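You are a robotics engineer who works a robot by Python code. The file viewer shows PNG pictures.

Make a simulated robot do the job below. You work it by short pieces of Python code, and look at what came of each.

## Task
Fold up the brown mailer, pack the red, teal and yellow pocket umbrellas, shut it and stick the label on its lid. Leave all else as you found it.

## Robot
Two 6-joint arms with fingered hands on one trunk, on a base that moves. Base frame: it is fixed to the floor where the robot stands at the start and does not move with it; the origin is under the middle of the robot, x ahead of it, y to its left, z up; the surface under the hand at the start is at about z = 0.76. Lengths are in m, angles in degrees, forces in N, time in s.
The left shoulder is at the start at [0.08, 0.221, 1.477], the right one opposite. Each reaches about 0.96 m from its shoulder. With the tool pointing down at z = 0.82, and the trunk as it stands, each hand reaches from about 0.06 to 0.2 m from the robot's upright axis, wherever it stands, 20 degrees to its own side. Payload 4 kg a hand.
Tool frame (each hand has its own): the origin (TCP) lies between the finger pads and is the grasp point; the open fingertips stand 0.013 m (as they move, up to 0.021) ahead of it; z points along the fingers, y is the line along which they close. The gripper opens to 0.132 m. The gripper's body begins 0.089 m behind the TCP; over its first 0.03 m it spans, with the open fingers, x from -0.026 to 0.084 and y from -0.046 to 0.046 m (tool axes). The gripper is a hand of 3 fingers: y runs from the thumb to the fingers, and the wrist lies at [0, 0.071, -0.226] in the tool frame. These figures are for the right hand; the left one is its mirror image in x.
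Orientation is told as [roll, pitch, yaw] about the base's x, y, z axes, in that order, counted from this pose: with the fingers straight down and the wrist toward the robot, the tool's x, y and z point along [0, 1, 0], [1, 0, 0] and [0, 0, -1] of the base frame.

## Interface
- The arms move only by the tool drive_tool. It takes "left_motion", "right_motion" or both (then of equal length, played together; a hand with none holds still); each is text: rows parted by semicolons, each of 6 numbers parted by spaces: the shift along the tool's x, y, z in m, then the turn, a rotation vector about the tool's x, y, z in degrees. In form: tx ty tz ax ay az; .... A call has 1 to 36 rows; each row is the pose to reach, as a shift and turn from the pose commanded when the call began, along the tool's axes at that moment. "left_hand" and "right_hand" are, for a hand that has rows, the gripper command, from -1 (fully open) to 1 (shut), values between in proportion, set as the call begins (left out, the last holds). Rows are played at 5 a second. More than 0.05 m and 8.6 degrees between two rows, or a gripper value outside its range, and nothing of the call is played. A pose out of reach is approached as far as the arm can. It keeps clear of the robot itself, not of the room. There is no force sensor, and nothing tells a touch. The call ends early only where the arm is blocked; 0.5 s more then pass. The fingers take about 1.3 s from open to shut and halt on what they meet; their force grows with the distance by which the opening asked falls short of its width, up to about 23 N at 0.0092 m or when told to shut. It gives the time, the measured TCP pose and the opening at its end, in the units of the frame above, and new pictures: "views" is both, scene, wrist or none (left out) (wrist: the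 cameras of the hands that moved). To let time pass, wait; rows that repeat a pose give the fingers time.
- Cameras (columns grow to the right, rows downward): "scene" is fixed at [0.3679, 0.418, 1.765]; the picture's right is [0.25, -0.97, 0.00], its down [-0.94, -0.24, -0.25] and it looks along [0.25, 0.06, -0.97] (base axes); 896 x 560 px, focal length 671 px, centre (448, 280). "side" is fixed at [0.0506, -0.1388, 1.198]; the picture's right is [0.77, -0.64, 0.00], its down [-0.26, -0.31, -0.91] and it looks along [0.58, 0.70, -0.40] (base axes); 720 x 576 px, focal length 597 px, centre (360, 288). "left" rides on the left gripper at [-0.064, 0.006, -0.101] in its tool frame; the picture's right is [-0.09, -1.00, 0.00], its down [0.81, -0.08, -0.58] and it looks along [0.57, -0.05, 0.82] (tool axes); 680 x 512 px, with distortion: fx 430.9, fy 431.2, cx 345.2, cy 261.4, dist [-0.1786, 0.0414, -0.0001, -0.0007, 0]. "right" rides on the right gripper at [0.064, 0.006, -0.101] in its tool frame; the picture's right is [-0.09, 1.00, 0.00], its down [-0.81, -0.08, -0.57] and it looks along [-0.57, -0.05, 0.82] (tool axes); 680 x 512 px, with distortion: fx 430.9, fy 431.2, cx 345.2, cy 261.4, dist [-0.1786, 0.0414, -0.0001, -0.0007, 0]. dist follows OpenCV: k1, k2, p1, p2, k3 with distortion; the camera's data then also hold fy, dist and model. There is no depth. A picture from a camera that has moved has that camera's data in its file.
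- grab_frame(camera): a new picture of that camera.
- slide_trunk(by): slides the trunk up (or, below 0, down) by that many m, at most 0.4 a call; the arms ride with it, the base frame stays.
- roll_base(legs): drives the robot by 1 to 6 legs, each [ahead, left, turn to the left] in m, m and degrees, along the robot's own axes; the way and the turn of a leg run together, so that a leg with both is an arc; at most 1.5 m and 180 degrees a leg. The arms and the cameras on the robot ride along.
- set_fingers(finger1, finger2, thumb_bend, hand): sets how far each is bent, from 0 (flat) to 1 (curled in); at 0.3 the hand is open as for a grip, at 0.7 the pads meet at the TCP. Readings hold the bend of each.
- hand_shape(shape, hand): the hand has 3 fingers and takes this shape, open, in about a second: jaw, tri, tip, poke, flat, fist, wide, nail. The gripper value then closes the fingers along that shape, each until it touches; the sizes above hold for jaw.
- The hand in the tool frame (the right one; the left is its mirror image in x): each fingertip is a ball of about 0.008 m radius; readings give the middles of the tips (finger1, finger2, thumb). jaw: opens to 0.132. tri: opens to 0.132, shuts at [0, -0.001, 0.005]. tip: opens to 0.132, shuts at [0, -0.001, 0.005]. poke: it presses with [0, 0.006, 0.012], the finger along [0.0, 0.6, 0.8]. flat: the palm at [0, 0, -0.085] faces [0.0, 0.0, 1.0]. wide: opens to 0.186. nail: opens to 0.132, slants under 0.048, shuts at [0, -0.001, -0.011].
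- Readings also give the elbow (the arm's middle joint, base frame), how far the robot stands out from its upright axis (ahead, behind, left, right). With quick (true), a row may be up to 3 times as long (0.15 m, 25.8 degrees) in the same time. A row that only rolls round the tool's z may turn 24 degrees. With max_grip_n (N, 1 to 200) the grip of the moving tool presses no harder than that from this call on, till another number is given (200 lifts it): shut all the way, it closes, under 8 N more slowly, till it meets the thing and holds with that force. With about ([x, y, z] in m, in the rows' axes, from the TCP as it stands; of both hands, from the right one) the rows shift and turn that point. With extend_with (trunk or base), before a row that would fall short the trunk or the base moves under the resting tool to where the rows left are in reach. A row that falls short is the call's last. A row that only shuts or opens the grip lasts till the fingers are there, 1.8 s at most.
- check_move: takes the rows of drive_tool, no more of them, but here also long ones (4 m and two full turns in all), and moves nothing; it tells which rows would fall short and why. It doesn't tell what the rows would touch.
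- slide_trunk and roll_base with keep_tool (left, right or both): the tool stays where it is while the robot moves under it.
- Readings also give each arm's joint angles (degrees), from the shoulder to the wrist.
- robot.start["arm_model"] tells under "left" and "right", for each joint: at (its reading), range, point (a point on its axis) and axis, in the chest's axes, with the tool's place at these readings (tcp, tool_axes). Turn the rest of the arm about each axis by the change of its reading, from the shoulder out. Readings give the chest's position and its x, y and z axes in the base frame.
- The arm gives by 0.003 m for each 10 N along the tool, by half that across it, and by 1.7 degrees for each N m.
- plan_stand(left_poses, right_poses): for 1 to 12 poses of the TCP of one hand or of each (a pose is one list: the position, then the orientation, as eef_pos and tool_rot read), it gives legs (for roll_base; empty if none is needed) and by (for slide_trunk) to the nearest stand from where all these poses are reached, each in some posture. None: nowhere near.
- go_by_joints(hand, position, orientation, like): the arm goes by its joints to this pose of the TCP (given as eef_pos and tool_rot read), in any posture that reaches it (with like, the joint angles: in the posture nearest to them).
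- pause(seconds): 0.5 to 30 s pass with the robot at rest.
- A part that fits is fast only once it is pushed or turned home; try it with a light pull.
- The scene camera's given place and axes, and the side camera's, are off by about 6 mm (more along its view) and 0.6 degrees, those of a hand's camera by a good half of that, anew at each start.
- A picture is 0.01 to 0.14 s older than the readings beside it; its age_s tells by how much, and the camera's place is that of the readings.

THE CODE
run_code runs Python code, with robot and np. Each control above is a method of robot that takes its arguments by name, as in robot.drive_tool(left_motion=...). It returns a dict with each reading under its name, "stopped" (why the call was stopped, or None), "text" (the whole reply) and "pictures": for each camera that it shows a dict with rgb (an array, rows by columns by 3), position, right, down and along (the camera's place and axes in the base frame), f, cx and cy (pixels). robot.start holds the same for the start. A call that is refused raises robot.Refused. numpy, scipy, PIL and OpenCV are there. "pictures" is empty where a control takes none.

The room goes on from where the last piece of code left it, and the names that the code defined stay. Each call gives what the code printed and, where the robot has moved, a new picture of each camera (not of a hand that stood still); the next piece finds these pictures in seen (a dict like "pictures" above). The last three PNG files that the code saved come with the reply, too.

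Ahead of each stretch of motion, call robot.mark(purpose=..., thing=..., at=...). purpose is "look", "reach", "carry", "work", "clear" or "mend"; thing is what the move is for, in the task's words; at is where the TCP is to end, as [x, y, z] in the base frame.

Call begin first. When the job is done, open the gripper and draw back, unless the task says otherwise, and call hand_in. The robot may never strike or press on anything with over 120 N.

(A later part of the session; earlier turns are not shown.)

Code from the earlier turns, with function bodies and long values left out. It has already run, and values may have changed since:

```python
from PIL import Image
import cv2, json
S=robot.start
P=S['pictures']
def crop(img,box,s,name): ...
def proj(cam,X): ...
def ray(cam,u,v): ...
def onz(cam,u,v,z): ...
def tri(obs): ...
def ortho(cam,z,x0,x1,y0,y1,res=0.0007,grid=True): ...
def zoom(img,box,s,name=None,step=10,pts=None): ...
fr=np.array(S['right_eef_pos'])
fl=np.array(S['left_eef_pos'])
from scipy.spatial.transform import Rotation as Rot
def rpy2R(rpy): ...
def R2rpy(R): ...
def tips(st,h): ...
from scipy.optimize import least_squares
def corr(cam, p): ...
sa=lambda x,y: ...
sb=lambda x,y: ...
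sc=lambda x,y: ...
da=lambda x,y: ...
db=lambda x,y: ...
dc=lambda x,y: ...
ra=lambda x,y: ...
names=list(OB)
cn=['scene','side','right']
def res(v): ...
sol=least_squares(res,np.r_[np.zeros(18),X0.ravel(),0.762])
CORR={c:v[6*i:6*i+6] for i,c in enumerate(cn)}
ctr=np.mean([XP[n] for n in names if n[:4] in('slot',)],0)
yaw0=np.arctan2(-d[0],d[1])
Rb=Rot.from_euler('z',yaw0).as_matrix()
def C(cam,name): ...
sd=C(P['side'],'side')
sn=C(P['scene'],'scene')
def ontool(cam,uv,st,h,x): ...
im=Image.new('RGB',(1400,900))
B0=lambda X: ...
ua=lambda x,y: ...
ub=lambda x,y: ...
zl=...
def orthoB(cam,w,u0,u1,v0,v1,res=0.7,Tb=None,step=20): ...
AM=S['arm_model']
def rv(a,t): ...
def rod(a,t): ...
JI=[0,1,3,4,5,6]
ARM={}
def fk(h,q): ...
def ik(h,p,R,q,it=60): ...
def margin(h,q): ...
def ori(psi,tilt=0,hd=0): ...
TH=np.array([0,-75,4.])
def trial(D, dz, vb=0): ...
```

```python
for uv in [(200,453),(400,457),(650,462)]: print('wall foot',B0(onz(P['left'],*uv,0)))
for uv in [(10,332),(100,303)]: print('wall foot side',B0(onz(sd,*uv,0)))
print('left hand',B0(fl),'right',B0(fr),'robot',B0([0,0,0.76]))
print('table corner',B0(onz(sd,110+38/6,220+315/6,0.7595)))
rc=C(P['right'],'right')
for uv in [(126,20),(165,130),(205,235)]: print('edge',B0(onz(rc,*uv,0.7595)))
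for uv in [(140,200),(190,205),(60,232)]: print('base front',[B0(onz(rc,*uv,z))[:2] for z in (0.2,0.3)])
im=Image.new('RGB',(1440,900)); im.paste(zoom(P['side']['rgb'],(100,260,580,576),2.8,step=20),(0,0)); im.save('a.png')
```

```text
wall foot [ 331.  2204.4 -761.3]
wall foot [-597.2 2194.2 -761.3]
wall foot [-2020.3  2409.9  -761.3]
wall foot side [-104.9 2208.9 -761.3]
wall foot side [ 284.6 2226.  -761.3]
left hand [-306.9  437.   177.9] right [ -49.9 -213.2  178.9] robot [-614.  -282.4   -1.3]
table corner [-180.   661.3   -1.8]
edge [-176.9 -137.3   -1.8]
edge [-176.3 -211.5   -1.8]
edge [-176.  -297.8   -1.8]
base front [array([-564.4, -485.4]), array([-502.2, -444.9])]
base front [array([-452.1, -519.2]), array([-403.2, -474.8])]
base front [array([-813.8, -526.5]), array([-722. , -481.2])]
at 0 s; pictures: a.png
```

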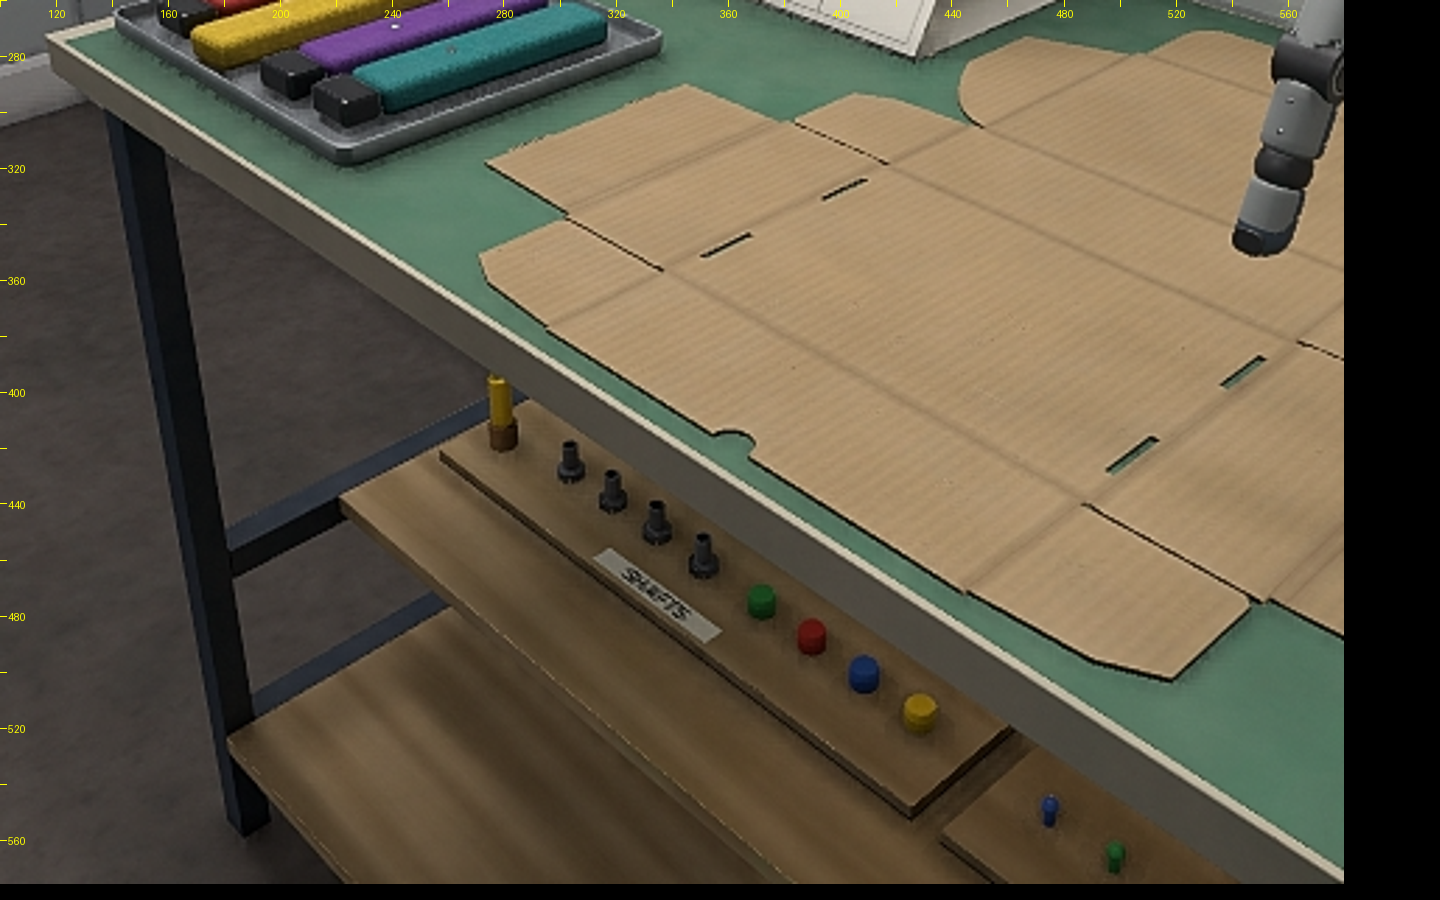

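```python
tgt=ctr+Rb@np.array([-0.605,-0.015,0])
dth=np.degrees(yaw0)-0.2
dv=Rot.from_euler('z',-(0.2+dth/2),degrees=True).as_matrix()@(tgt-[0.0003,0,0])
print(tgt,dv,dth)
robot.mark(purpose='reach',thing='brown mailer',at=[0.52,0.32,0.77])
st=robot.roll_base(legs=[[float(dv[0]),float(dv[1]),float(dth)]])
print(st['text'])
```

```text
[-0.01088666  0.26728084  0.76129319] [-0.0007961   0.26751366  0.76129319] 4.052258001510043
time: 2.7
left_eef_pos: [0.1985, 1.023, 0.9391]
left_tool_rot: [-0.2, 0.1, 3.5]
left_finger_gap: 0.1318
left_shape: jaw
left_bend: [0.3, 0.3, 0.3]
left_fingertips: [[-0.0121, 0.0736, 0.0057], [0.0117, 0.0741, 0.0055], [-0.0001, -0.0752, 0.0046]]
left_joint angles: [65.0, 31.3, 0.0, 63.4, -38.1, -109.6, -73.3]
left_elbow: [0.1373, 0.7028, 1.1805]
right_eef_pos: [0.5386, 0.4143, 0.9402]
right_tool_rot: [-0.3, 0.2, 3.6]
right_finger_gap: 0.1321
right_shape: jaw
right_bend: [0.3, 0.3, 0.3]
right_fingertips: [[0.0117, 0.0744, 0.005], [-0.0126, 0.0743, 0.0046], [-0.0002, -0.0749, 0.0043]]
right_joint angles: [-31.3, 48.1, 0.0, 33.5, 21.7, -115.6, 34.7]
right_elbow: [0.3312, 0.2258, 1.2571]
trunk travel left (down, up): [-0.73, 0.11]
robot x, y, heading: [-0.0108, 0.2675, 3.6]
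stands out: [0.694, 0.29, 0.791, 0.314]
chest position: [-0.0067, 0.2742, 1.4774]
chest axes: [[0.9982, 0.0598, -0.0025], [-0.0598, 0.9982, -0.0034], [0.0023, 0.0035, 1.0]]
at 3 s; pictures: scene, right, left, side
```

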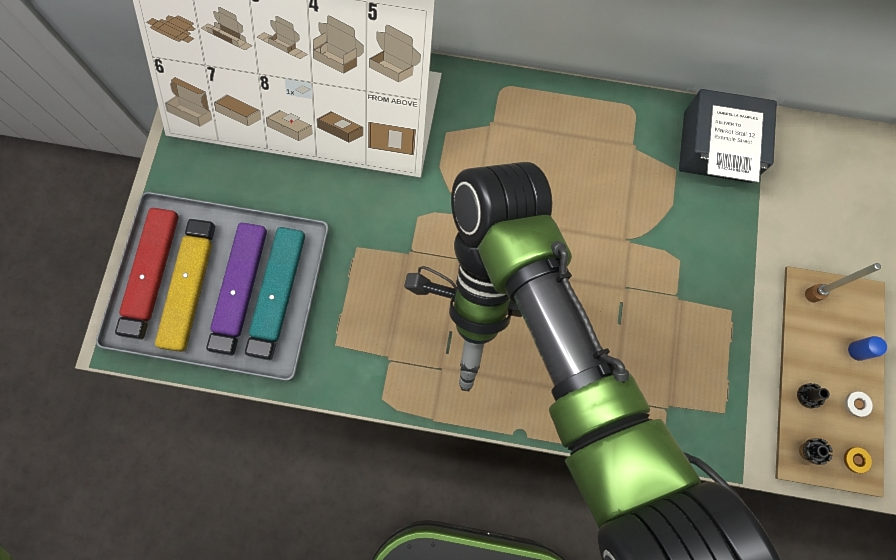

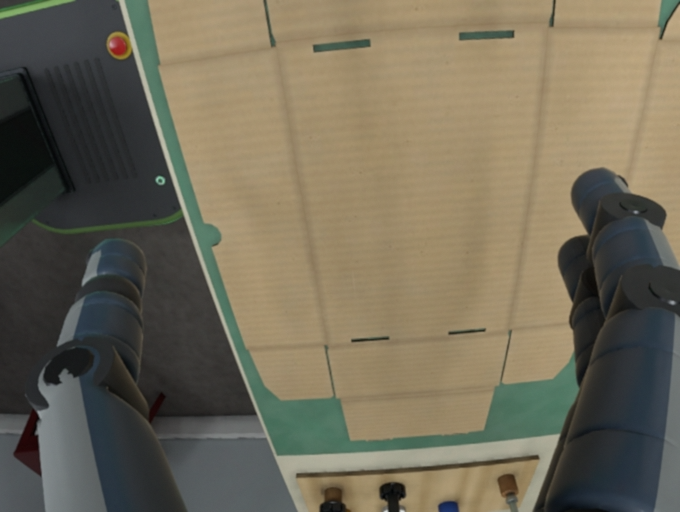

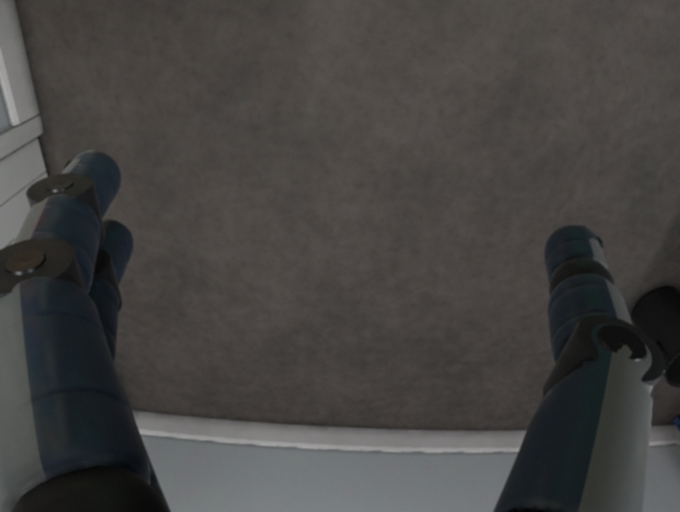

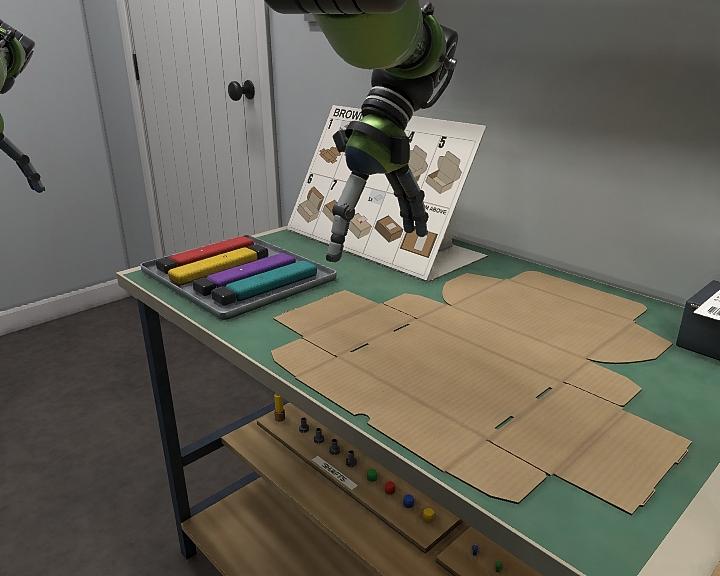

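```python
P1={k:dict(v) for k,v in seen.items()}; S1=st
T1=np.vstack([tips(st,'left'),tips(st,'right')])
im=Image.new('RGB',(1500,1100))
im.paste(zoom(P1['right']['rgb'],(250,10,580,70),4.5),(0,0))
im.paste(zoom(P1['right']['rgb'],(230,315,560,450),4.5),(0,280))
im.save('a.png')
im=Image.new('RGB',(1500,800))
im.paste(zoom(P1['side']['rgb'],(310,190,450,280),6,pts=proj(sd,T1)),(0,0))
im.paste(zoom(P1['side']['rgb'],(0,150,70,210),6,pts=proj(sd,T1)),(900,0))
im.paste(zoom(P1['scene']['rgb'],(440,350,500,400),7,pts=proj(sn,T1)),(900,400))
im.save('b.png')
print(proj(sd,T1).round(1),proj(sn,T1).round(1))
```

```text
[[ 39.8 187.3]
 [ 35.8 184.8]
 [-60.3 201.4]
 [408.5 227.6]
 [421.5 231.3]
 [333.5 255.4]] [[ -56.9  414.6]
 [ -75.5  410.5]
 [-116.3  541.5]
 [ 477.5  267.3]
 [ 496.2  270.6]
 [ 466.3  383.6]]
at 3 s; pictures: a.png, b.png
```

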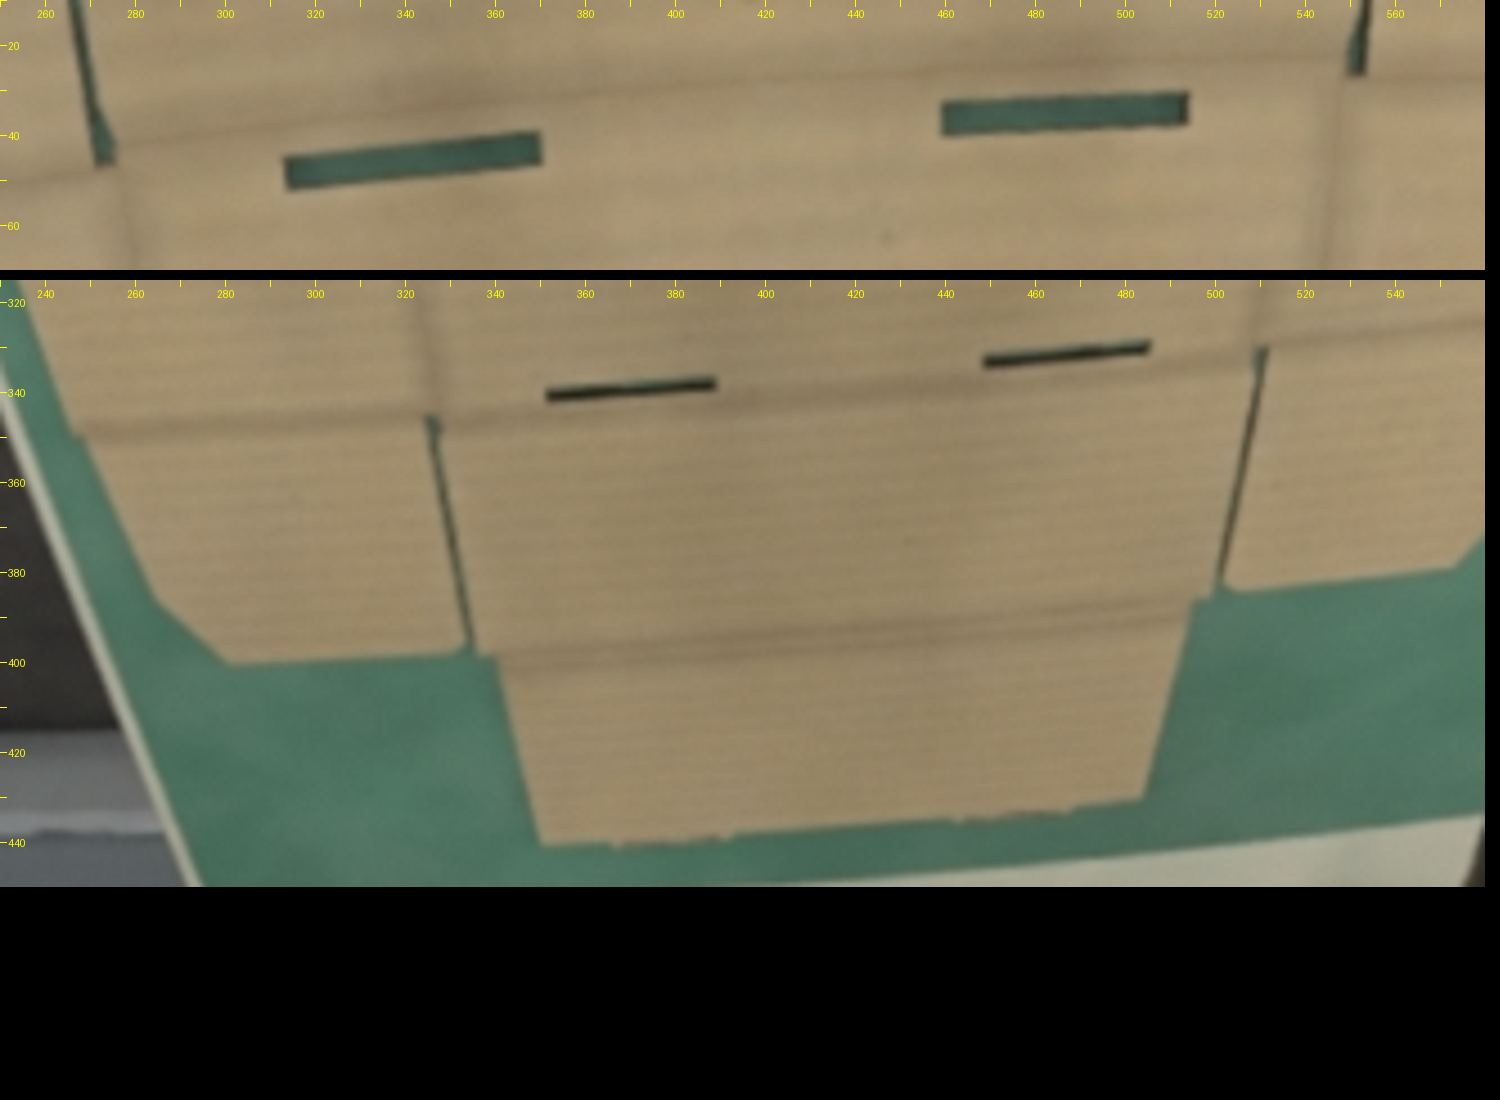

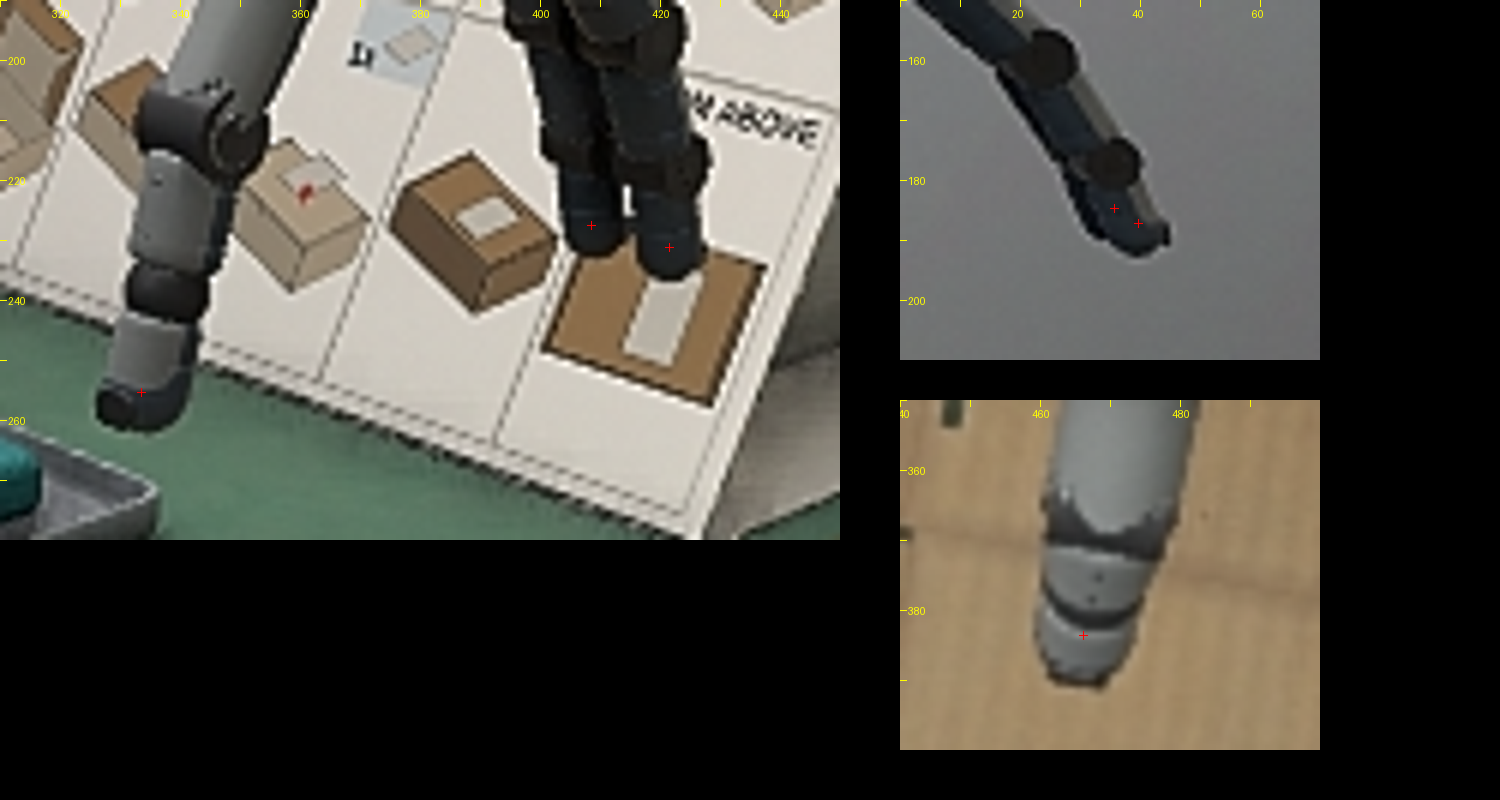

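```python
ea=lambda x,y:(250+x/4.5,10+y/4.5); eb=lambda x,y:(230+x/4.5,315+(y-280)/4.5)
OB2={'slotLF':ea(414,161),'slotLB':ea(1065,114),'baseLF':ea(105,166),'baseLB':ea(1356,77),'slotRF':eb(631,388),'slotRB':eb(1066,353),'baseRF':eb(432,416),'baseRB':eb(1261,346),
 'earRF1':eb(228,665),'earRF2':eb(155,600),'earRB1':eb(1454,568),'innRF':eb(541,846),'innRB':eb(1143,798),'outRF':eb(476,655),'outRB':eb(1213,599),'frontR':eb(72,435)}
FT2=[('side',T1[3],(408.7,227.2)),('side',T1[4],(421.3,231.0)),('side',T1[5],(333.6,255.2)),('side',T1[0],(39,187.6)),('scene',T1[5],(466,383.5))]
def odo(o):
    R=Rot.from_euler('z',o[2]).as_matrix(); c=np.array([0,0.27,0]); return R,c+np.r_[o[:2],0]-R@c
def movecam(cam,R,t):
    c=dict(cam); c['position']=R@cam['position']+t
    for k in('right','down','along'): c[k]=R@cam[k]
    return c
def res2(v):
    r=list(res(v[:-3])); R,t=odo(v[-3:]); Cc={c:corr(P[c],v[6*i:6*i+6]) for i,c in enumerate(cn)}; X=dict(zip(names,v[18:-4].reshape(-1,3)))
    c2=movecam(corr(P1['right'],v[12:18]),R,t)
    for n,uv in OB2.items(): r+=list((proj(c2,X[n])-uv)/0.7)
    for c,x,uv in FT2: r+=list((proj(Cc[c],R@x+t)-uv)/0.8)
    r+=list(v[-3:]/[.005,.005,.005]); return np.array(r)
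sol2=least_squares(res2,np.r_[sol.x,0,0,0]); v=sol2.x
print(sol2.cost,v[-4:],[v[6*i:6*i+6].round(4) for i in range(3)])
print('sd z',np.sqrt(np.linalg.inv(sol2.jac.T@sol2.jac)[-4,-4]))
CORR={c:v[6*i:6*i+6] for i,c in enumerate(cn)}; XP=dict(zip(names,v[18:-4].reshape(-1,3)))
ctr=np.mean([XP[n] for n in names if n[:4]=='slot'],0)
d=(XP['slotLB']+XP['slotLF']-XP['slotRB']-XP['slotRF']); yaw0=np.arctan2(-d[0],d[1]); Rb=Rot.from_euler('z',yaw0).as_matrix()
print(ctr,np.degrees(yaw0))
Ro,to=odo(v[-3:])
# table frame (mm, origin = top of the blank's floor centre at the start) <-> reported frame
Rr=Ro.T@Rb; cr=Ro.T@(ctr-to)
def toT(X): return (np.asarray(X)-cr)@Rr*1000
def fromT(x): return np.asarray(x,float)/1000@Rr.T+cr
def camT(cam,name):
    c=C(cam,name); R,o=(Rb,ctr) if name in('scene','side') else (Rr,cr)
    c=movecam(c,R.T,-R.T@o); c['position']=c['position']*1000; return c
for n in ['slotRB','slotLF','baseRF','baseLB','earRF1','outRF','innRF','innRB','frontR','lidRB','lidLF','wingR1','wingR2']: print(n,B0(XP[n]))
rc=camT(P1['right'],'right')
for uv in [(230+190/4.5,450),(230+30/4.5,315+(460-280)/4.5)]: print('edge',onz(rc,*uv,-1.8))
```

```text
22.46268889005348 [7.61749350e-01 1.21710745e-03 5.98305227e-04 2.79975390e-03] [array([ 0.0028, -0.0009,  0.0015,  0.0037,  0.0085,  0.0031]), array([ 0.0036, -0.0018, -0.0031, -0.0055, -0.0053,  0.001 ]), array([ 0.0004, -0.003 , -0.0023,  0.0038,  0.0033, -0.0043])]
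sd z 0.0006876562462065125
[0.59105467 0.32714907 0.76176964] 4.31650927265496
slotRB [  44.8 -124.8   -0. ]
slotLF [-44.7 124.9   0. ]
baseRF [-8.650e+01 -1.288e+02 -1.000e-01]
baseLB [ 8.640e+01  1.285e+02 -1.000e-01]
earRF1 [-144.6 -208.     0.4]
outRF [-8.580e+01 -2.102e+02 -2.000e-01]
innRF [ -78.5 -292.7    0.6]
innRB [ 7.930e+01 -2.932e+02 -1.000e-01]
frontR [-162.7 -128.3   -0.4]
lidRB [ 329.2 -120.6   -0.4]
lidLF [166.1 121.2  -0.9]
wingR1 [ 298.5 -189.4   -0.5]
wingR2 [ 235.8 -189.8   -0.4]
edge [-176.57633531 -310.25482374   -1.8       ]
edge [-174.68744584 -136.76379279   -1.8       ]
at 3 s; pictures: none, as the robot has not moved
```

```python
SN=camT(P1['scene'],'scene'); SD=camT(P1['side'],'side')
def vert(cam,base_uv,top_uv,w0):
    b=onz(cam,*base_uv,w0); o,d=ray(cam,*top_uv); s=((b-o)[:2]@d[:2])/(d[:2]@d[:2]); return b.round(0),(o+s*d).round(0)
print('rod',vert(SN,(813,295),(879,267),10)); print('blue',vert(SN,(856,351),(880,346),10)); print('gear',vert(SN,(808,395),(823,394),10))
print('sign',[onz(SN,*uv,0).round(0) for uv in [(165,136),(421,176),(441,73)]], tri([(SN,436,0),(SD,486,126)]))
print(tri([(SD,486,126),(SN,436.5,-20)]))
# ---------- blank model ----------
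def Rx(a): return rod(np.array([1.,0,0]),np.radians(a))
def Ry(a): return rod(np.array([0,1.,0]),np.radians(a))
def Rz(a): return rod(np.array([0,0,1.]),np.radians(a))
def hinge(par,pt,ax,ang):
    R=rod(np.array(ax,float),np.radians(ang)); pt=np.array(pt,float); return par[0]@R, par[1]+par[0]@(pt-R@pt)
ANG0=dict(front=0,back=0,lid=0,tuck=0,eFL=0,eFR=0,eBL=0,eBR=0,oL=0,oR=0,rL=0,rR=0,iL=0,iR=0,wL=0,wR=0)
def frames(a,pose):
    a={**ANG0,**a}; u,v,yaw=pose[:3]; tl=pose[3] if len(pose)>3 else 0
    b=(Rz(yaw),np.array([u,v,0.]))
    if tl:
        e=hinge((np.eye(3),np.zeros(3)),[-177.5,0,-1.8],[0,-1,0],tl); b=(e[0]@b[0],e[0]@b[1]+e[1])
    F={'base':b}
    F['front']=hinge(b,[-85,0,0],[0,1,0],a['front']); F['back']=hinge(b,[85,0,0],[0,-1,0],a['back'])
    F['lid']=hinge(F['back'],[163.5,0,0],[0,-1,0],a['lid']); F['tuck']=hinge(F['lid'],[328,0,0],[0,-1,0],a['tuck'])
    for n,s in(('L',1),('R',-1)):
        F['eF'+n]=hinge(F['front'],[0,127.5*s,0],[s,0,0],a['eF'+n]); F['eB'+n]=hinge(F['back'],[0,127.5*s,0],[s,0,0],a['eB'+n])
        F['o'+n]=hinge(b,[0,130.5*s,0],[s,0,0],a['o'+n]); F['r'+n]=hinge(F['o'+n],[0,210*s,0],[s,0,0],a['r'+n]); F['i'+n]=hinge(F['r'+n],[0,215*s,0],[s,0,0],a['i'+n])
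        F['w'+n]=hinge(F['lid'],[0,119.5*s,0],[s,0,0],a['w'+n])
    return F
POLY={'base':[(-85,-130.5),(85,-130.5),(85,130.5),(-85,130.5)],'front':[(-85,-128),(-162.7,-128),(-162.7,128),(-85,128)],'back':[(85,-128),(163.5,-128),(163.5,128),(85,128)],
 'lid':[(163.5,-120.5),(329,-120.5),(329,120.5),(163.5,120.5)],'tuck':[(328,-116),(388,-115),(398,-110),(402,-100),(402,100),(398,110),(388,115),(328,116)]}
for n,s in(('L',1),('R',-1)):
    for k,f in(('eF',-1),('eB',1)): POLY[k+n]=[(f*x,s*y) for x,y in[(88,127.5),(88,205),(91,208),(145,208),(157,183.5),(161,127.5)]]
    POLY['o'+n]=[(x,s*y) for x,y in[(-86,130.5),(86,130.5),(86,210),(-86,210)]]; POLY['r'+n]=[(x,s*y) for x,y in[(-82.5,210),(82.5,210),(82.5,215),(-82.5,215)]]
    POLY['i'+n]=[(x,s*y) for x,y in[(-82.5,215),(82.5,215),(79,293),(-79,293)]]
    POLY['w'+n]=[(x,s*y) for x,y in[(166,119.5),(168,133),(179,151),(205,173),(236,189.7),(298.5,189.7),(322,119.5)]]
def panels(a,pose):
    F=frames(a,pose); return {k:np.c_[np.array(POLY[k],float),np.zeros(len(POLY[k]))]@F[k][0].T+F[k][1] for k in POLY}
def bp(a,pose,k,x): F=frames(a,pose)[k]; return F[0]@np.array(x,float)+F[1]
# ---------- hand model: spheres (tool frame, mm) ----------
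def chain(g):
    b=np.array([30.5,-89]); tip=np.array([g,4.6]); k2=np.array([g-4*(g-8)/67,-15.5]); d=k2-b; L=np.linalg.norm(d); l1,l2=53,32.5
    al=np.arccos(np.clip((l1*l1+L*L-l2*l2)/(2*l1*L),-1,1)); th=np.arctan2(d[0],d[1])+al
    return [b,b+l1*np.array([np.sin(th),np.cos(th)]),k2,tip]
def hspheres(h,gap):
    m=1 if h=='right' else -1; out=[]
    c=chain(gap/2+8.3); rad=[12,12,10,8.5]
    for nm,x,s in(('f1',12,1),('f2',-12,1),('th',0,-1)):
        for i in range(3):
            for t in np.linspace(0,1,5)[(0 if i==0 else 1):]:
                p=c[i]*(1-t)+c[i+1]*t; out.append((nm+('tip' if(i==2 and t==1) else ''),[x*m,s*p[0],p[1]],rad[i]*(1-t)+rad[i+1]*t))
    for y in(-19,0,19): out.append(('body',[0,y,-115],29))
    for s,r in((0,36),(25,40),(50,40),(75,45)): out.append(('neck',[0,0.64*s,-140-0.77*s],r))
    out.append(('wrist',[0,71,-226],58)); out.append(('cam',[72*m,6,-110],21)); out.append(('cam',[45*m,6,-120],10)); out.append(('box',[-48*m,12,-140],20))
    return [o[0] for o in out],np.array([o[1] for o in out],float),np.array([o[2] for o in out],float)
def hworld(h,pose,gap): n,c,r=hspheres(h,gap); return n,c@pose[1].T+pose[0],r
def pdist(X,poly):
    n=np.cross(poly[1]-poly[0],poly[2]-poly[1]); n/=np.linalg.norm(n); hgt=(X-poly[0])@n; inside=np.ones(len(X),bool); dm=np.full(len(X),1e9)
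    for a,b in zip(poly,np.roll(poly,-1,0)):
        e=b-a; inside&=(np.cross(e,X-a)@n>=0); t=np.clip((X-a)@e/(e@e),0,1); dm=np.minimum(dm,np.linalg.norm(X-a-t[:,None]*e,axis=1))
    return np.where(inside,np.abs(hgt),dm)
OBST={'rod':([70,-440,-2],[110,-400,150]),'gears':([-160,-560,-2],[135,-370,55]),'disp':([297,-315,-2],[408,-195,72]),'label':([262,-294,70],[380,-215,74]),'tray':([-146,338,-2],[106,640,25]),'table':([-177.5,-1500,-40],[445,660,-1.8])}
def clear(h,pose,gap,a=None,bpose=None,thr=8,other=None):
    n,c,r=hworld(h,pose,gap); out={}
    def add(k,d):
        for i in np.argsort(d)[:40]:
            if d[i]<thr and (k,n[i]) not in out: out[(k,n[i])]=round(float(d[i]))
    if a is not None:
        for k,pl in panels(a,bpose).items(): add(k,pdist(c,pl)-r-0.9)
    for k,(lo,hi) in OBST.items(): add(k,np.linalg.norm(c-np.clip(c,lo,hi),axis=1)-r)
    add('sign',pdist(c,np.array([[212,215,0],[212,630,0],[340,630,270],[340,215,270.]]))-r)
    if other is not None:
        n2,c2,r2=hworld('left' if h=='right' else 'right',*other); d=(np.linalg.norm(c[:,None]-c2[None],axis=2)-r[:,None]-r2[None]).min(1); add('hand',d-20)
    return ' '.join('%s/%s:%d'%(k[0],k[1],d) for k,d in out.items())
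def lookcam(pos,at,f=900,w=700,h=560):
    pos=np.array(pos,float);al=np.array(at,float)-pos;al/=np.linalg.norm(al);r=np.cross(al,[0,0,1.]) if abs(al[2])<.999 else np.array([0,-1.,0]);r/=np.linalg.norm(r)
    return dict(position=pos,right=r,down=np.cross(al,r),along=al,f=f,cx=w/2,cy=h/2,rgb=np.full((h,w,3),255,np.uint8))
def draw(cam,a=None,bpose=None,hands=(),s=1,box=None,col=(255,0,0),only=None):
    img=cam['rgb']; box=box or (0,0,img.shape[1],img.shape[0])
    im=np.array(zoom(img,box,s,step=20 if s>1.5 else 0)); f=lambda X:((proj(cam,X)-box[:2])*s)
    def ok(X):
        d=X-cam['position']; z=d@cam['along']; return (z>10)&(np.linalg.norm(d,axis=-1)<z*1.6)
    if a is not None:
        for k,pl in panels(a,bpose).items():
            if only and k not in only: continue
            for p,q in zip(pl,np.roll(pl,-1,0)):
                X=p+(q-p)*np.linspace(0,1,12)[:,None]; X=X[ok(X)]
                if len(X)>1: cv2.polylines(im,[np.round(f(X)*8).astype(np.int32)],False,col,1,cv2.LINE_AA,3)
    for h,pose,gap in hands:
        n,c,r=hworld(h,pose,gap)
        for ci,ri,o in zip(c,r,ok(c)):
            if o: cv2.circle(im,tuple(int(x) for x in f(ci)),int(ri*cam['f']/((ci-cam['position'])@cam['along'])*s),(0,90,255) if h=='left' else (0,170,0),1,cv2.LINE_AA)
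    return im
Image.fromarray(draw(SD,{},(0,0,0),[('right',(toT(st['right_eef_pos']),Rr.T@rpy2R(st['right_tool_rot'])),132)],s=2)).save('a.png')
Image.fromarray(draw(SN,{},(0,0,0),[('right',(toT(st['right_eef_pos']),Rr.T@rpy2R(st['right_tool_rot'])),132)],s=1.7)).save('b.png')
```

```text
rod (array([ 122., -410.,   10.]), array([ 120., -411.,  169.]))
blue (array([  46., -477.,   10.]), array([  44., -477.,   66.]))
gear (array([ -32., -408.,   10.]), array([ -34., -409.,   49.]))
sign [array([211., 640.,   0.]), array([215., 216.,   0.]), array([405., 216.,   0.])] (array([347.08734651, 209.38342456, 264.10396322]), [np.float64(3.130808568746717), np.float64(3.1308085687468092)])
(array([372.45983106, 219.03890096, 262.38257414]), [np.float64(3.7272850331322), np.float64(3.7272850331321905)])
at 3 s; pictures: a.png, b.png
```

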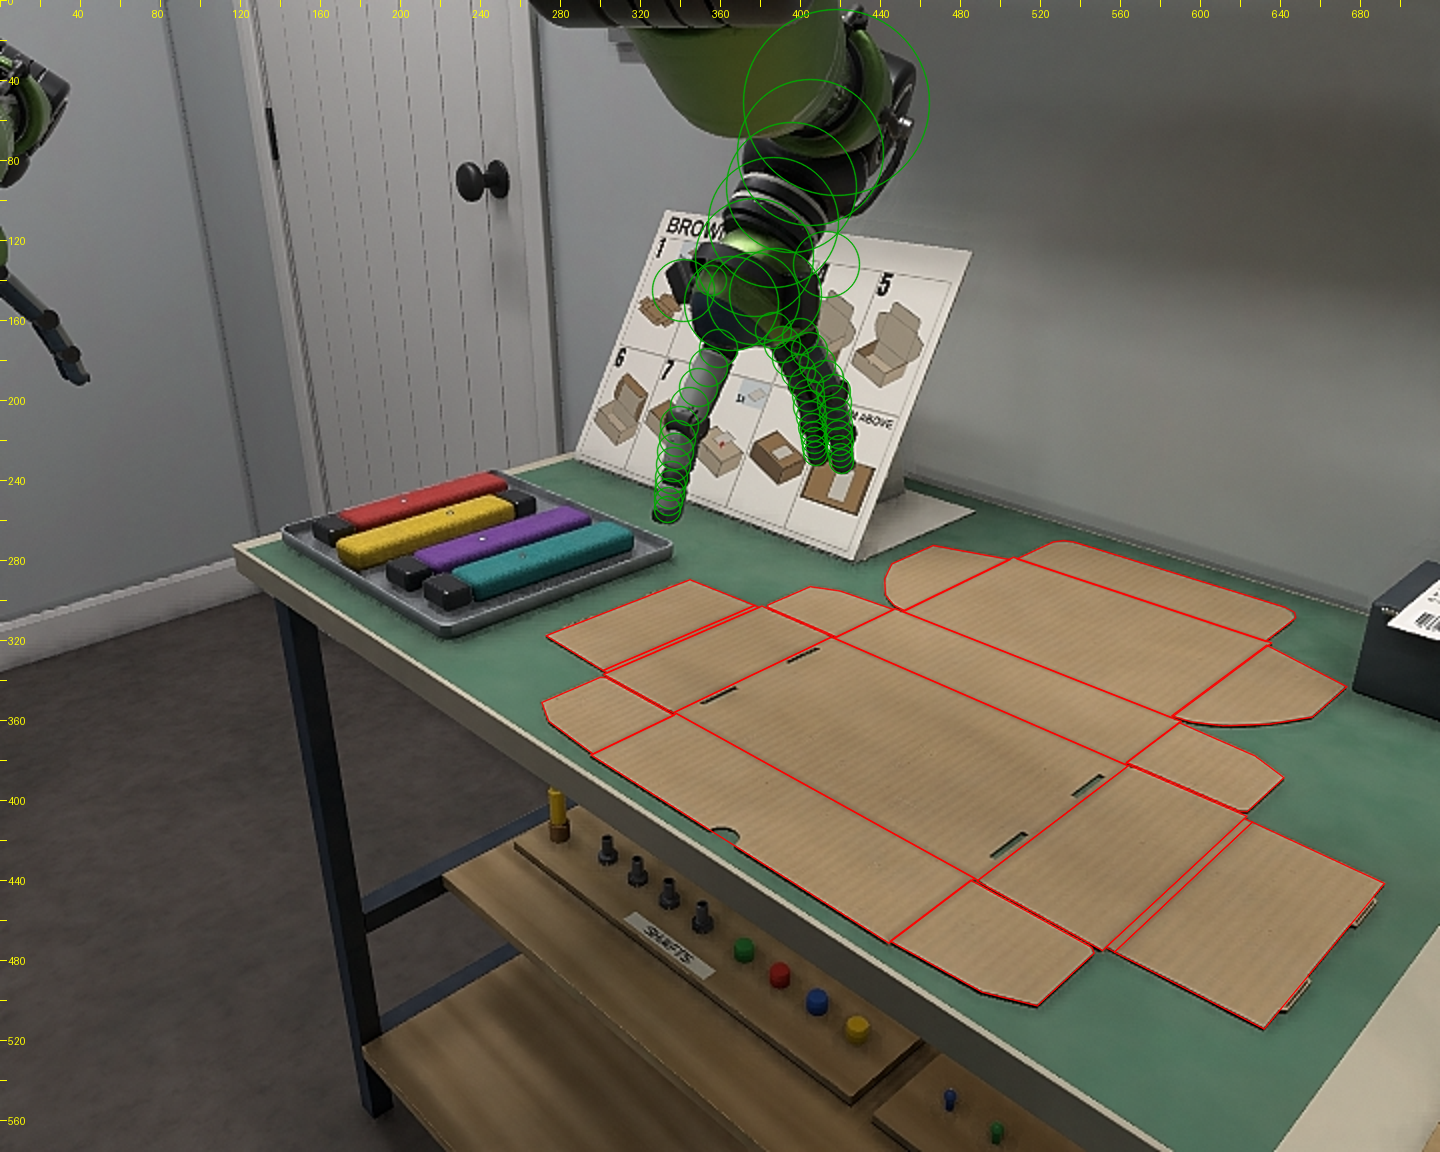

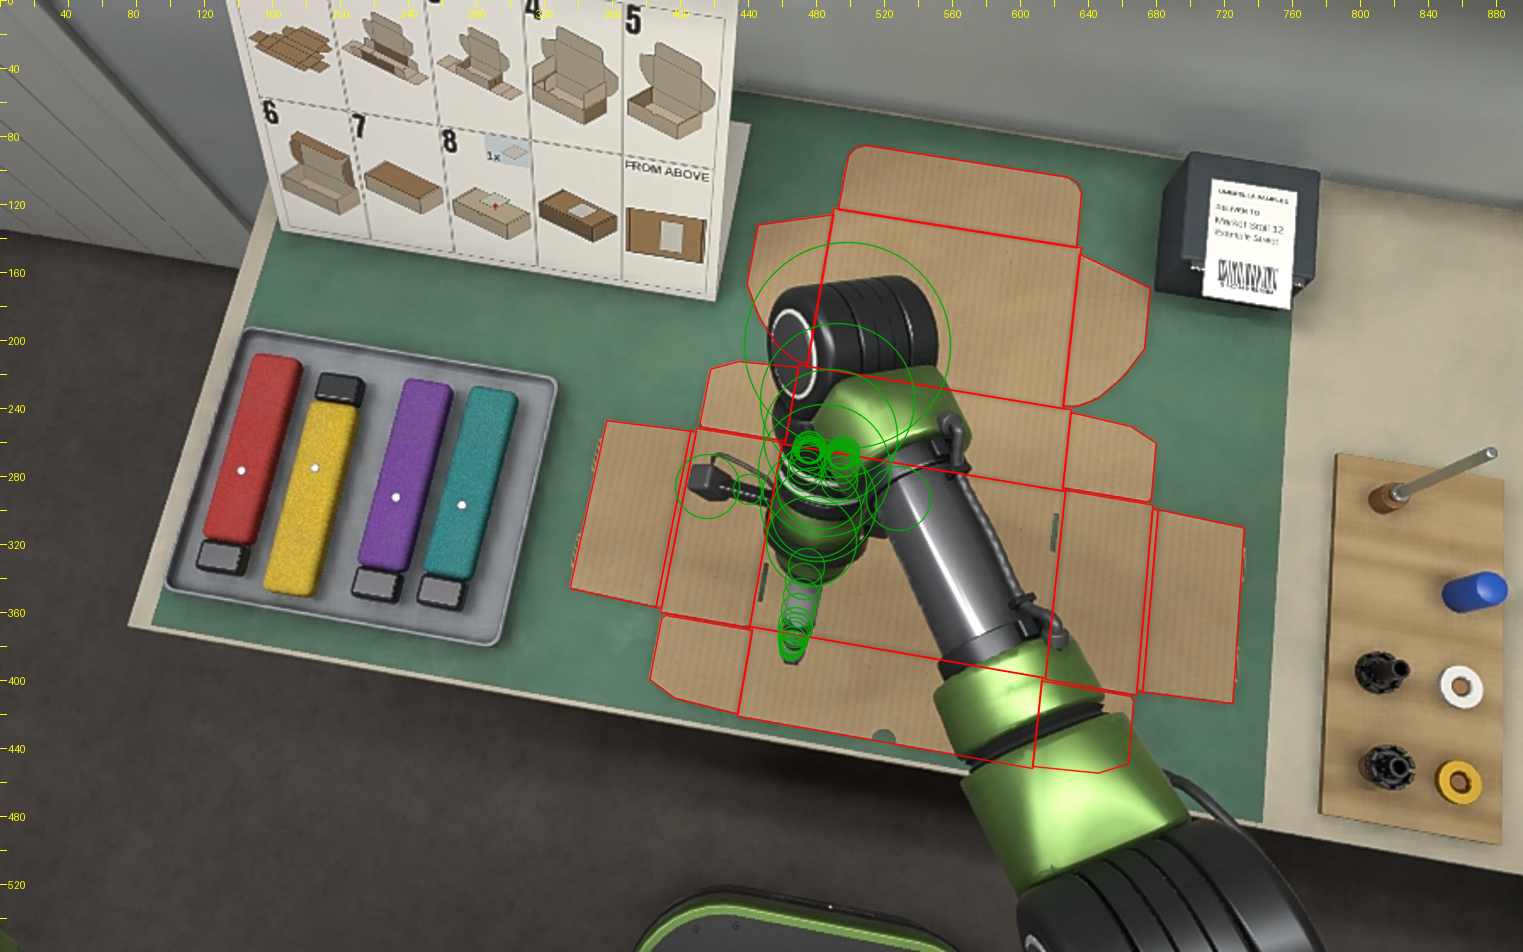

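```python
from scipy.spatial.transform import Slerp
OBST['rod']=([108,-423,-2],[134,-397,175]); OBST['gears']=([-160,-560,-2],[135,-375,55]); OBST['blue']=([30,-492,0],[60,-462,70])
ST=st
def meas(h,s=None): s=s or ST; return toT(s[h+'_eef_pos']),Rr.T@rpy2R(s[h+'_tool_rot'])
def qnow(h,s=None): s=s or ST; return np.array(s[h+'_joint angles'])[JI]
CMD={h:meas(h) for h in('left','right')}
def at(x,R,off=(0,0,0)): return np.asarray(x,float)-R@np.asarray(off,float),R
def rdist(A,B): return np.degrees(np.linalg.norm(Rot.from_matrix(A.T@B).as_rotvec()))
def mix(A,B,t): return A[0]*(1-t)+B[0]*t, A[1]@Rot.from_rotvec(Rot.from_matrix(A[1].T@B[1]).as_rotvec()*t).as_matrix()
def flow(keys,n=None,vmax=40,wmax=7.5,ease=(1,1),smooth=0.25):
    # polyline through key poses, corners rounded, sampled at an even pace with eased ends; excludes the first key
    dense=[keys[0]]
    for A,B in zip(keys,keys[1:]):
        m=max(2,int(max(np.linalg.norm(B[0]-A[0])/vmax,rdist(A[1],B[1])/wmax)*10)); dense+=[mix(A,B,(i+1)/m) for i in range(m)]
    for _ in range(int(smooth*100) if len(keys)>2 else 0):
        dense=[dense[0]]+[mix(mix(a,c,.5),b,.5) for a,b,c in zip(dense,dense[1:],dense[2:])]+[dense[-1]]
    s=np.r_[0,np.cumsum([max(np.linalg.norm(b[0]-a[0])/vmax,rdist(a[1],b[1])/wmax,1e-6) for a,b in zip(dense,dense[1:])])]
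    if n is None: n=max(1,int(np.ceil(s[-1]+0.85*sum(ease))))
    w=np.ones(n)
    for i,f in enumerate((0.42,0.75)):
        if i<n:
            if ease[0]: w[i]=min(w[i],f)
            if ease[1]: w[-1-i]=min(w[-1-i],f)
    out=[]
    for x in np.cumsum(w)/w.sum()*s[-1]:
        i=min(np.searchsorted(s,x,'right')-1,len(dense)-2); out.append(mix(dense[i],dense[i+1],min(1,(x-s[i])/(s[i+1]-s[i]))))
    return out
def rows(h,poses):
    p0,Rc=CMD[h]; return '; '.join(' '.join('%.5f'%x for x in np.r_[Rc.T@(p-p0)/1000,Rot.from_matrix(Rc.T@R).as_rotvec(degrees=True)]) for p,R in poses)
def chest(dz=0):
    Rc=np.array(ST['chest axes']).T; return np.array(ST['chest position'])+[0,0,dz],Rc
def ikpath(h,poses,q=None,dz=0,verbose=True):
    q=qnow(h) if q is None else q; cp,Rc=chest(dz); Q=[];E=[];el=[]
    for p,R in poses:
        q,e=ik(h,Rc.T@(fromT(p)-cp),Rc.T@Rr@R,q); Q.append(q);E.append(e); el.append(toT(cp+Rc@fk(h,q)[2][2]))
    Q=np.array(Q); l=ARM[h]['lim']
    if verbose: print(h,len(Q),'rows; end q',Q[-1].round(0),'margins',np.minimum(Q-l[:,0],l[:,1]-Q).min(0).round(0),'min|q6| %.0f'%np.abs(Q[:,4]).min(),'step %.0f'%(np.abs(np.diff(Q,axis=0)).max() if len(Q)>1 else 0),'err %.4f'%max(E),'elbow',np.round(el[-1]))
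    return Q
def report():
    for h in('left','right'):
        p,R=meas(h); print(h,'tcp',p.round(1),'off',(p-CMD[h][0]).round(1),'rot off %.1f'%rdist(R,CMD[h][1]),'gap %.1f'%(ST[h+'_finger_gap']*1000),'q',qnow(h).round(0),'tips',toT(tips(ST,h)).round(1).tolist())
    print('t',ST['time'],'stopped',ST['stopped'],'chest z',ST['chest position'][2])
def go(left=None,right=None,lh=None,rh=None,quiet=False,**kw):
    global ST
    n=max(len(left or []),len(right or [])); a=dict(kw)
    for h,ps,g in(('left',left,lh),('right',right,rh)):
        if ps:
            a[h+'_motion']=rows(h,list(ps)+[ps[-1]]*(n-len(ps)))
            if g is not None: a[h+'_hand']=float(g)
    ST=robot.drive_tool(**a)
    for h,ps in(('left',left),('right',right)):
        if ps: CMD[h]=ps[-1]
    if ST['stopped'] or 'short' in ST['text']: print(ST['text'][:600])
    if not quiet: report()
    return ST
def chk(left=None,right=None):
    n=max(len(left or []),len(right or [])); a={h+'_motion':rows(h,list(ps)+[ps[-1]]*(n-len(ps))) for h,ps in(('left',left),('right',right)) if ps}
    print(robot.check_move(**a)['text'][:700])
def mark(p,thing,x): robot.mark(purpose=p,thing=thing,at=[float(c) for c in fromT(x).round(3)])
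G=lambda gap:1-2*gap/132
def tipoffs(h,gap): m=1 if h=='right' else -1; g=gap/2+8.3; return np.array([[12*m,g,5],[-12*m,g,5],[0,-g,4.4]])
def lowtip(h,gap,R): t=tipoffs(h,gap); return t[np.argmin((t@R.T)[:,2])]
dz=-0.13
c0={h:(CMD[h][0]+[0,0,dz*1000],CMD[h][1]) for h in CMD}
Rh=ori(-105,12,0); offh=lowtip('right',4,Rh); print(offh,(tipoffs('right',4)@Rh.T).round(1))
pr=flow([c0['right'],at([-60,40,50],ori(-55,6,0)),at([-68,0,22],Rh,offh)])
ikpath('right',pr,dz=dz)
Rw=ori(45,50,-45); Rw=rv([1,-1,0],0)@Rw
print((tipoffs('left',132)@Rw.T).round(0))
for roll in(0,6,-6): print(roll,((tipoffs('left',132)-TH)@(Rw@Rz(roll)).T).round(0).tolist())
pl=flow([c0['left'],at([-170,560,120],ori(20,25,-20)),at([60,240,70],Rw,TH)])
Q=ikpath('left',pl,dz=dz)
for p in pl: print(clear('left',p,132,{},(0,0,0),thr=25),end='|')
ikpath('left',[at([67,215,12],Rw,TH),at([67,100,12],Rw,TH),at([10,100,100],Rw,TH),at([-62,100,125],Rw,TH),at([-130,100,105],Rw,TH)],q=Q[-1],dz=dz)
```

```text
[-12.   10.3   5. ] [[  9.8 -13.1  -3. ]
 [-12.9  -6.8  -7.9]
 [  3.5   9.9  -3.7]]
right 16 rows; end q [-24.   9.  91.  29. -66. 120.] margins [ 76.  75.  32. 126.  -0.  52.] min|q6| 66 step 8 err 0.0000 elbow [-436. -195.  222.]
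[[ 61.  44.   6.]
 [ 50.  55. -12.]
 [-50. -55.  -3.]]
0 [[112.0, 100.0, 9.0], [101.0, 110.0, -10.0], [1.0, 0.0, -0.0]]
6 [[117.0, 91.0, 20.0], [108.0, 104.0, 2.0], [1.0, 0.0, -0.0]]
-6 [[105.0, 107.0, -3.0], [92.0, 116.0, -22.0], [1.0, 0.0, -0.0]]
left 18 rows; end q [  26.   47.   24.   52. -103.   -2.] margins [ 43.  77.  22. 112. -22. 100.] min|q6| 103 step 10 err 0.0001 elbow [-246.  336.  360.]
||||||||||||||||||left 5 rows; end q [  19.    1.  102.   63. -114.   30.] margins [ 84.  67.  21. 100.   1. 140.] min|q6| 90 step 50 err 0.0212 elbow [-477.  223.  211.]
at 3 s; pictures: none, as the robot has not moved
```

```python
def wori(h,hd,tilt,roll=0):
    # fingers lean 'tilt' toward heading hd, jaw line level (thumb inward); roll>0 lifts the two fingers
    return ori(hd+(90 if h=='left' else -90),tilt,hd)@Rz(roll if h=='left' else -roll)
for dz in(-0.13,-0.16):
  for hd,tl in[(-35,50),(-25,50),(-25,58),(-15,50)]:
    Rw=wori('left',hd,tl,6); ch=Rw@np.array([0,-45,94.]); 
    print('dz',dz,'hd',hd,'tilt',tl,'chord heading %.0f slope %.0f'%(np.degrees(np.arctan2(ch[1],ch[0])),np.degrees(np.arcsin(-ch[2]/104))),((tipoffs('left',132)-TH)@Rw.T).round(0).tolist()[:2])
    ps=flow([at([20,175,12],Rw,TH),at([72,100,12],Rw,TH),at([30,100,100],Rw,TH),at([-62,100,135],Rw,TH),at([-130,100,115],Rw,TH)])
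    ikpath('left',ps,q=[26,47,24,52,-90,0],dz=dz)
```

```text
dz -0.13 hd -35 tilt 50 chord heading -68 slope 38 [[100.0, 110.0, 20.0], [88.0, 121.0, 2.0]]
left 11 rows; end q [  18.   -3.  111.   60. -109.   33.] margins [ 88.  63.  36. 104.   6. 136.] min|q6| 90 step 11 err 0.0001 elbow [-505.  213.  209.]
dz -0.13 hd -25 tilt 50 chord heading -58 slope 38 [[79.0, 126.0, 20.0], [66.0, 134.0, 2.0]]
left 11 rows; end q [  18.   -9.  117.   59. -101.   38.] margins [ 88.  57.  30. 105.  14. 130.] min|q6| 83 step 10 err 0.0000 elbow [-542.  202.  209.]
dz -0.13 hd -25 tilt 58 chord heading -55 slope 31 [[76.0, 127.0, 23.0], [66.0, 135.0, 3.0]]
left 11 rows; end q [ 21. -12. 115.  63. -97.  29.] margins [ 86.  54.  32. 101.  18. 139.] min|q6| 81 step 10 err 0.0000 elbow [-560.  194.  211.]
dz -0.13 hd -15 tilt 50 chord heading -48 slope 38 [[56.0, 137.0, 20.0], [42.0, 144.0, 2.0]]
left 11 rows; end q [ 16. -15. 122.  56. -91.  44.] margins [ 88.  51.  25. 107.  24. 124.] min|q6| 75 step 9 err 0.0000 elbow [-579.  192.  214.]
dz -0.16 hd -35 tilt 50 chord heading -68 slope 38 [[100.0, 110.0, 20.0], [88.0, 121.0, 2.0]]
left 11 rows; end q [  18.   -2.  115.   62. -112.   38.] margins [ 88.  64.  32. 102.   3. 132.] min|q6| 93 step 10 err 0.0000 elbow [-499.  215.  179.]
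dz -0.16 hd -25 tilt 50 chord heading -58 slope 38 [[79.0, 126.0, 20.0], [66.0, 134.0, 2.0]]
left 11 rows; end q [  18.   -8.  121.   60. -103.   43.] margins [ 88.  58.  26. 104.  12. 126.] min|q6| 86 step 9 err 0.0000 elbow [-535.  204.  179.]
dz -0.16 hd -25 tilt 58 chord heading -55 slope 31 [[76.0, 127.0, 23.0], [66.0, 135.0, 3.0]]
left 11 rows; end q [ 21. -11. 119.  64. -99.  33.] margins [ 86.  55.  28. 100.  16. 135.] min|q6| 83 step 9 err 0.0000 elbow [-555.  196.  181.]
dz -0.16 hd -15 tilt 50 chord heading -48 slope 38 [[56.0, 137.0, 20.0], [42.0, 144.0, 2.0]]
left 11 rows; end q [ 16. -14. 126.  56. -94.  48.] margins [ 88.  52.  21. 107.  21. 119.] min|q6| 78 step 8 err 0.0000 elbow [-572.  194.  183.]
at 3 s; pictures: none, as the robot has not moved
```

```python
Rw=wori('left',-28,52,6)
def plan0(c0,dz):
    pr=flow([c0['right'],at([-60,45,55],ori(-50,10,0)),at([-68,0,22],Rh,offh)],n=18)
    pl=flow([c0['left'],at([-215,600,110],ori(20,30,15)),at([20,240,55],Rw,TH)],n=18)
    ikpath('right',pr,dz=dz); ikpath('left',pl,dz=dz)
    print([clear('left',p,132,{},(0,0,0),thr=20) for p in pl]); print([clear('right',p,100 if i<5 else 4,{},(0,0,0),thr=12) for i,p in enumerate(pr)])
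    return pl,pr
pl,pr=plan0(c0,-0.13)
```

```text
right 18 rows; end q [-24.   9.  91.  29. -66. 120.] margins [ 76.  75.  32. 128.  -1.  52.] min|q6| 66 step 8 err 0.0000 elbow [-436. -195.  222.]
left 18 rows; end q [  28.   22.   67.   57. -102.   15.] margins [ 43.  81.  48. 107. -13. 100.] min|q6| 102 step 8 err 0.0000 elbow [-366.  290.  251.]
['', '', '', '', '', '', '', '', '', '', '', '', '', '', '', '', '', '']
['', '', '', '', '', '', '', '', '', '', '', '', '', '', '', '', '', '']
at 3 s; pictures: none, as the robot has not moved
```

```python
def fkT(h,q,dz=0):
    cp,Rc=chest(dz); p,R,_,_=fk(h,q); return toT(cp+Rc@p),Rr.T@Rc@R
def jpath(h,start,keys,qs=None,dz=0,lift=0,m=8):
    # key poses joined in joint space (returns dense keys for flow)
    q=qnow(h) if qs is None else qs; q=ikpath(h,[start],q=q,dz=dz,verbose=False)[-1]; out=[start]; A=start
    for K in keys:
        if isinstance(K[0],tuple): K,seed=K; q2=ikpath(h,[K],q=np.array(seed,float),dz=dz,verbose=False)[-1]
        else: q2=ikpath(h,flow([A,K]),q=q,dz=dz,verbose=False)[-1]
        for t in np.linspace(0,1,m+1)[1:-1]:
            p,R=fkT(h,q*(1-t)+q2*t,dz); out.append((p+[0,0,lift*np.sin(np.pi*t)],R))
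        out.append(K); q=q2; A=K
    return out
def plan0(c0,dz):
    pr=flow(jpath('right',c0['right'],[at([-68,0,22],Rh,offh)],dz=dz,lift=25),n=18)
    pl=flow(jpath('left',c0['left'],[at([20,240,55],Rw,TH)],dz=dz,lift=45),n=18)
    ikpath('right',pr,dz=dz); ikpath('left',pl,dz=dz)
    print([clear('left',p,132,{},(0,0,0),thr=25) for p in pl]); print([clear('right',p,120 if i<5 else 4,{},(0,0,0),thr=12) for i,p in enumerate(pr)])
    print(np.array([p[0] for p in pl[::3]]).round(0),np.array([p[0] for p in pr[::3]]).round(0))
    return pl,pr
pl,pr=plan0(c0,-0.13)
```

```text
right 18 rows; end q [-24.   9.  91.  29. -66. 120.] margins [ 76.  75.  30. 135.   2.  52.] min|q6| 66 step 6 err 0.0000 elbow [-436. -195.  222.]
left 18 rows; end q [  28.   22.   67.   57. -102.   15.] margins [ 43.  88.  61. 107.   1. 101.] min|q6| 102 step 6 err 0.0000 elbow [-366.  290.  251.]
['', '', '', '', '', '', 'table/thtip:21', 'tray/thtip:10 tray/th:12 table/thtip:14 table/th:18', 'tray/thtip:-8 tray/th:-8 table/thtip:14 table/th:19', 'tray/thtip:-8 tray/th:-7 table/thtip:16 table/th:20', 'tray/thtip:-8 tray/th:-5 table/thtip:18 table/th:22', 'tray/thtip:-6 tray/th:-2 table/thtip:21 table/th:24', 'tray/thtip:-3 tray/th:1 table/thtip:24', 'tray/thtip:1 tray/th:5', 'tray/thtip:10 tray/th:12', '', '', 'tray/f2tip:24']
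['', '', '', '', 'base/thtip:8 front/thtip:10 table/thtip:10', '', '', '', '', '', 'base/thtip:11', 'base/thtip:11', 'base/thtip:10 base/f2tip:11', 'base/thtip:11 base/f2tip:11', 'base/f2tip:10 base/thtip:11', 'base/f2tip:11', '', '']
[[-325.  720.   47.]
 [-229.  682.   49.]
 [-134.  623.   57.]
 [ -53.  546.   65.]
 [  10.  453.   67.]
 [  48.  348.   65.]] [[-41.  90.  47.]
 [-22.  73.  37.]
 [-13.  52.  32.]
 [-16.  33.  29.]
 [-28.  18.  26.]
 [-47.   9.  28.]]
at 3 s; pictures: none, as the robot has not moved
```

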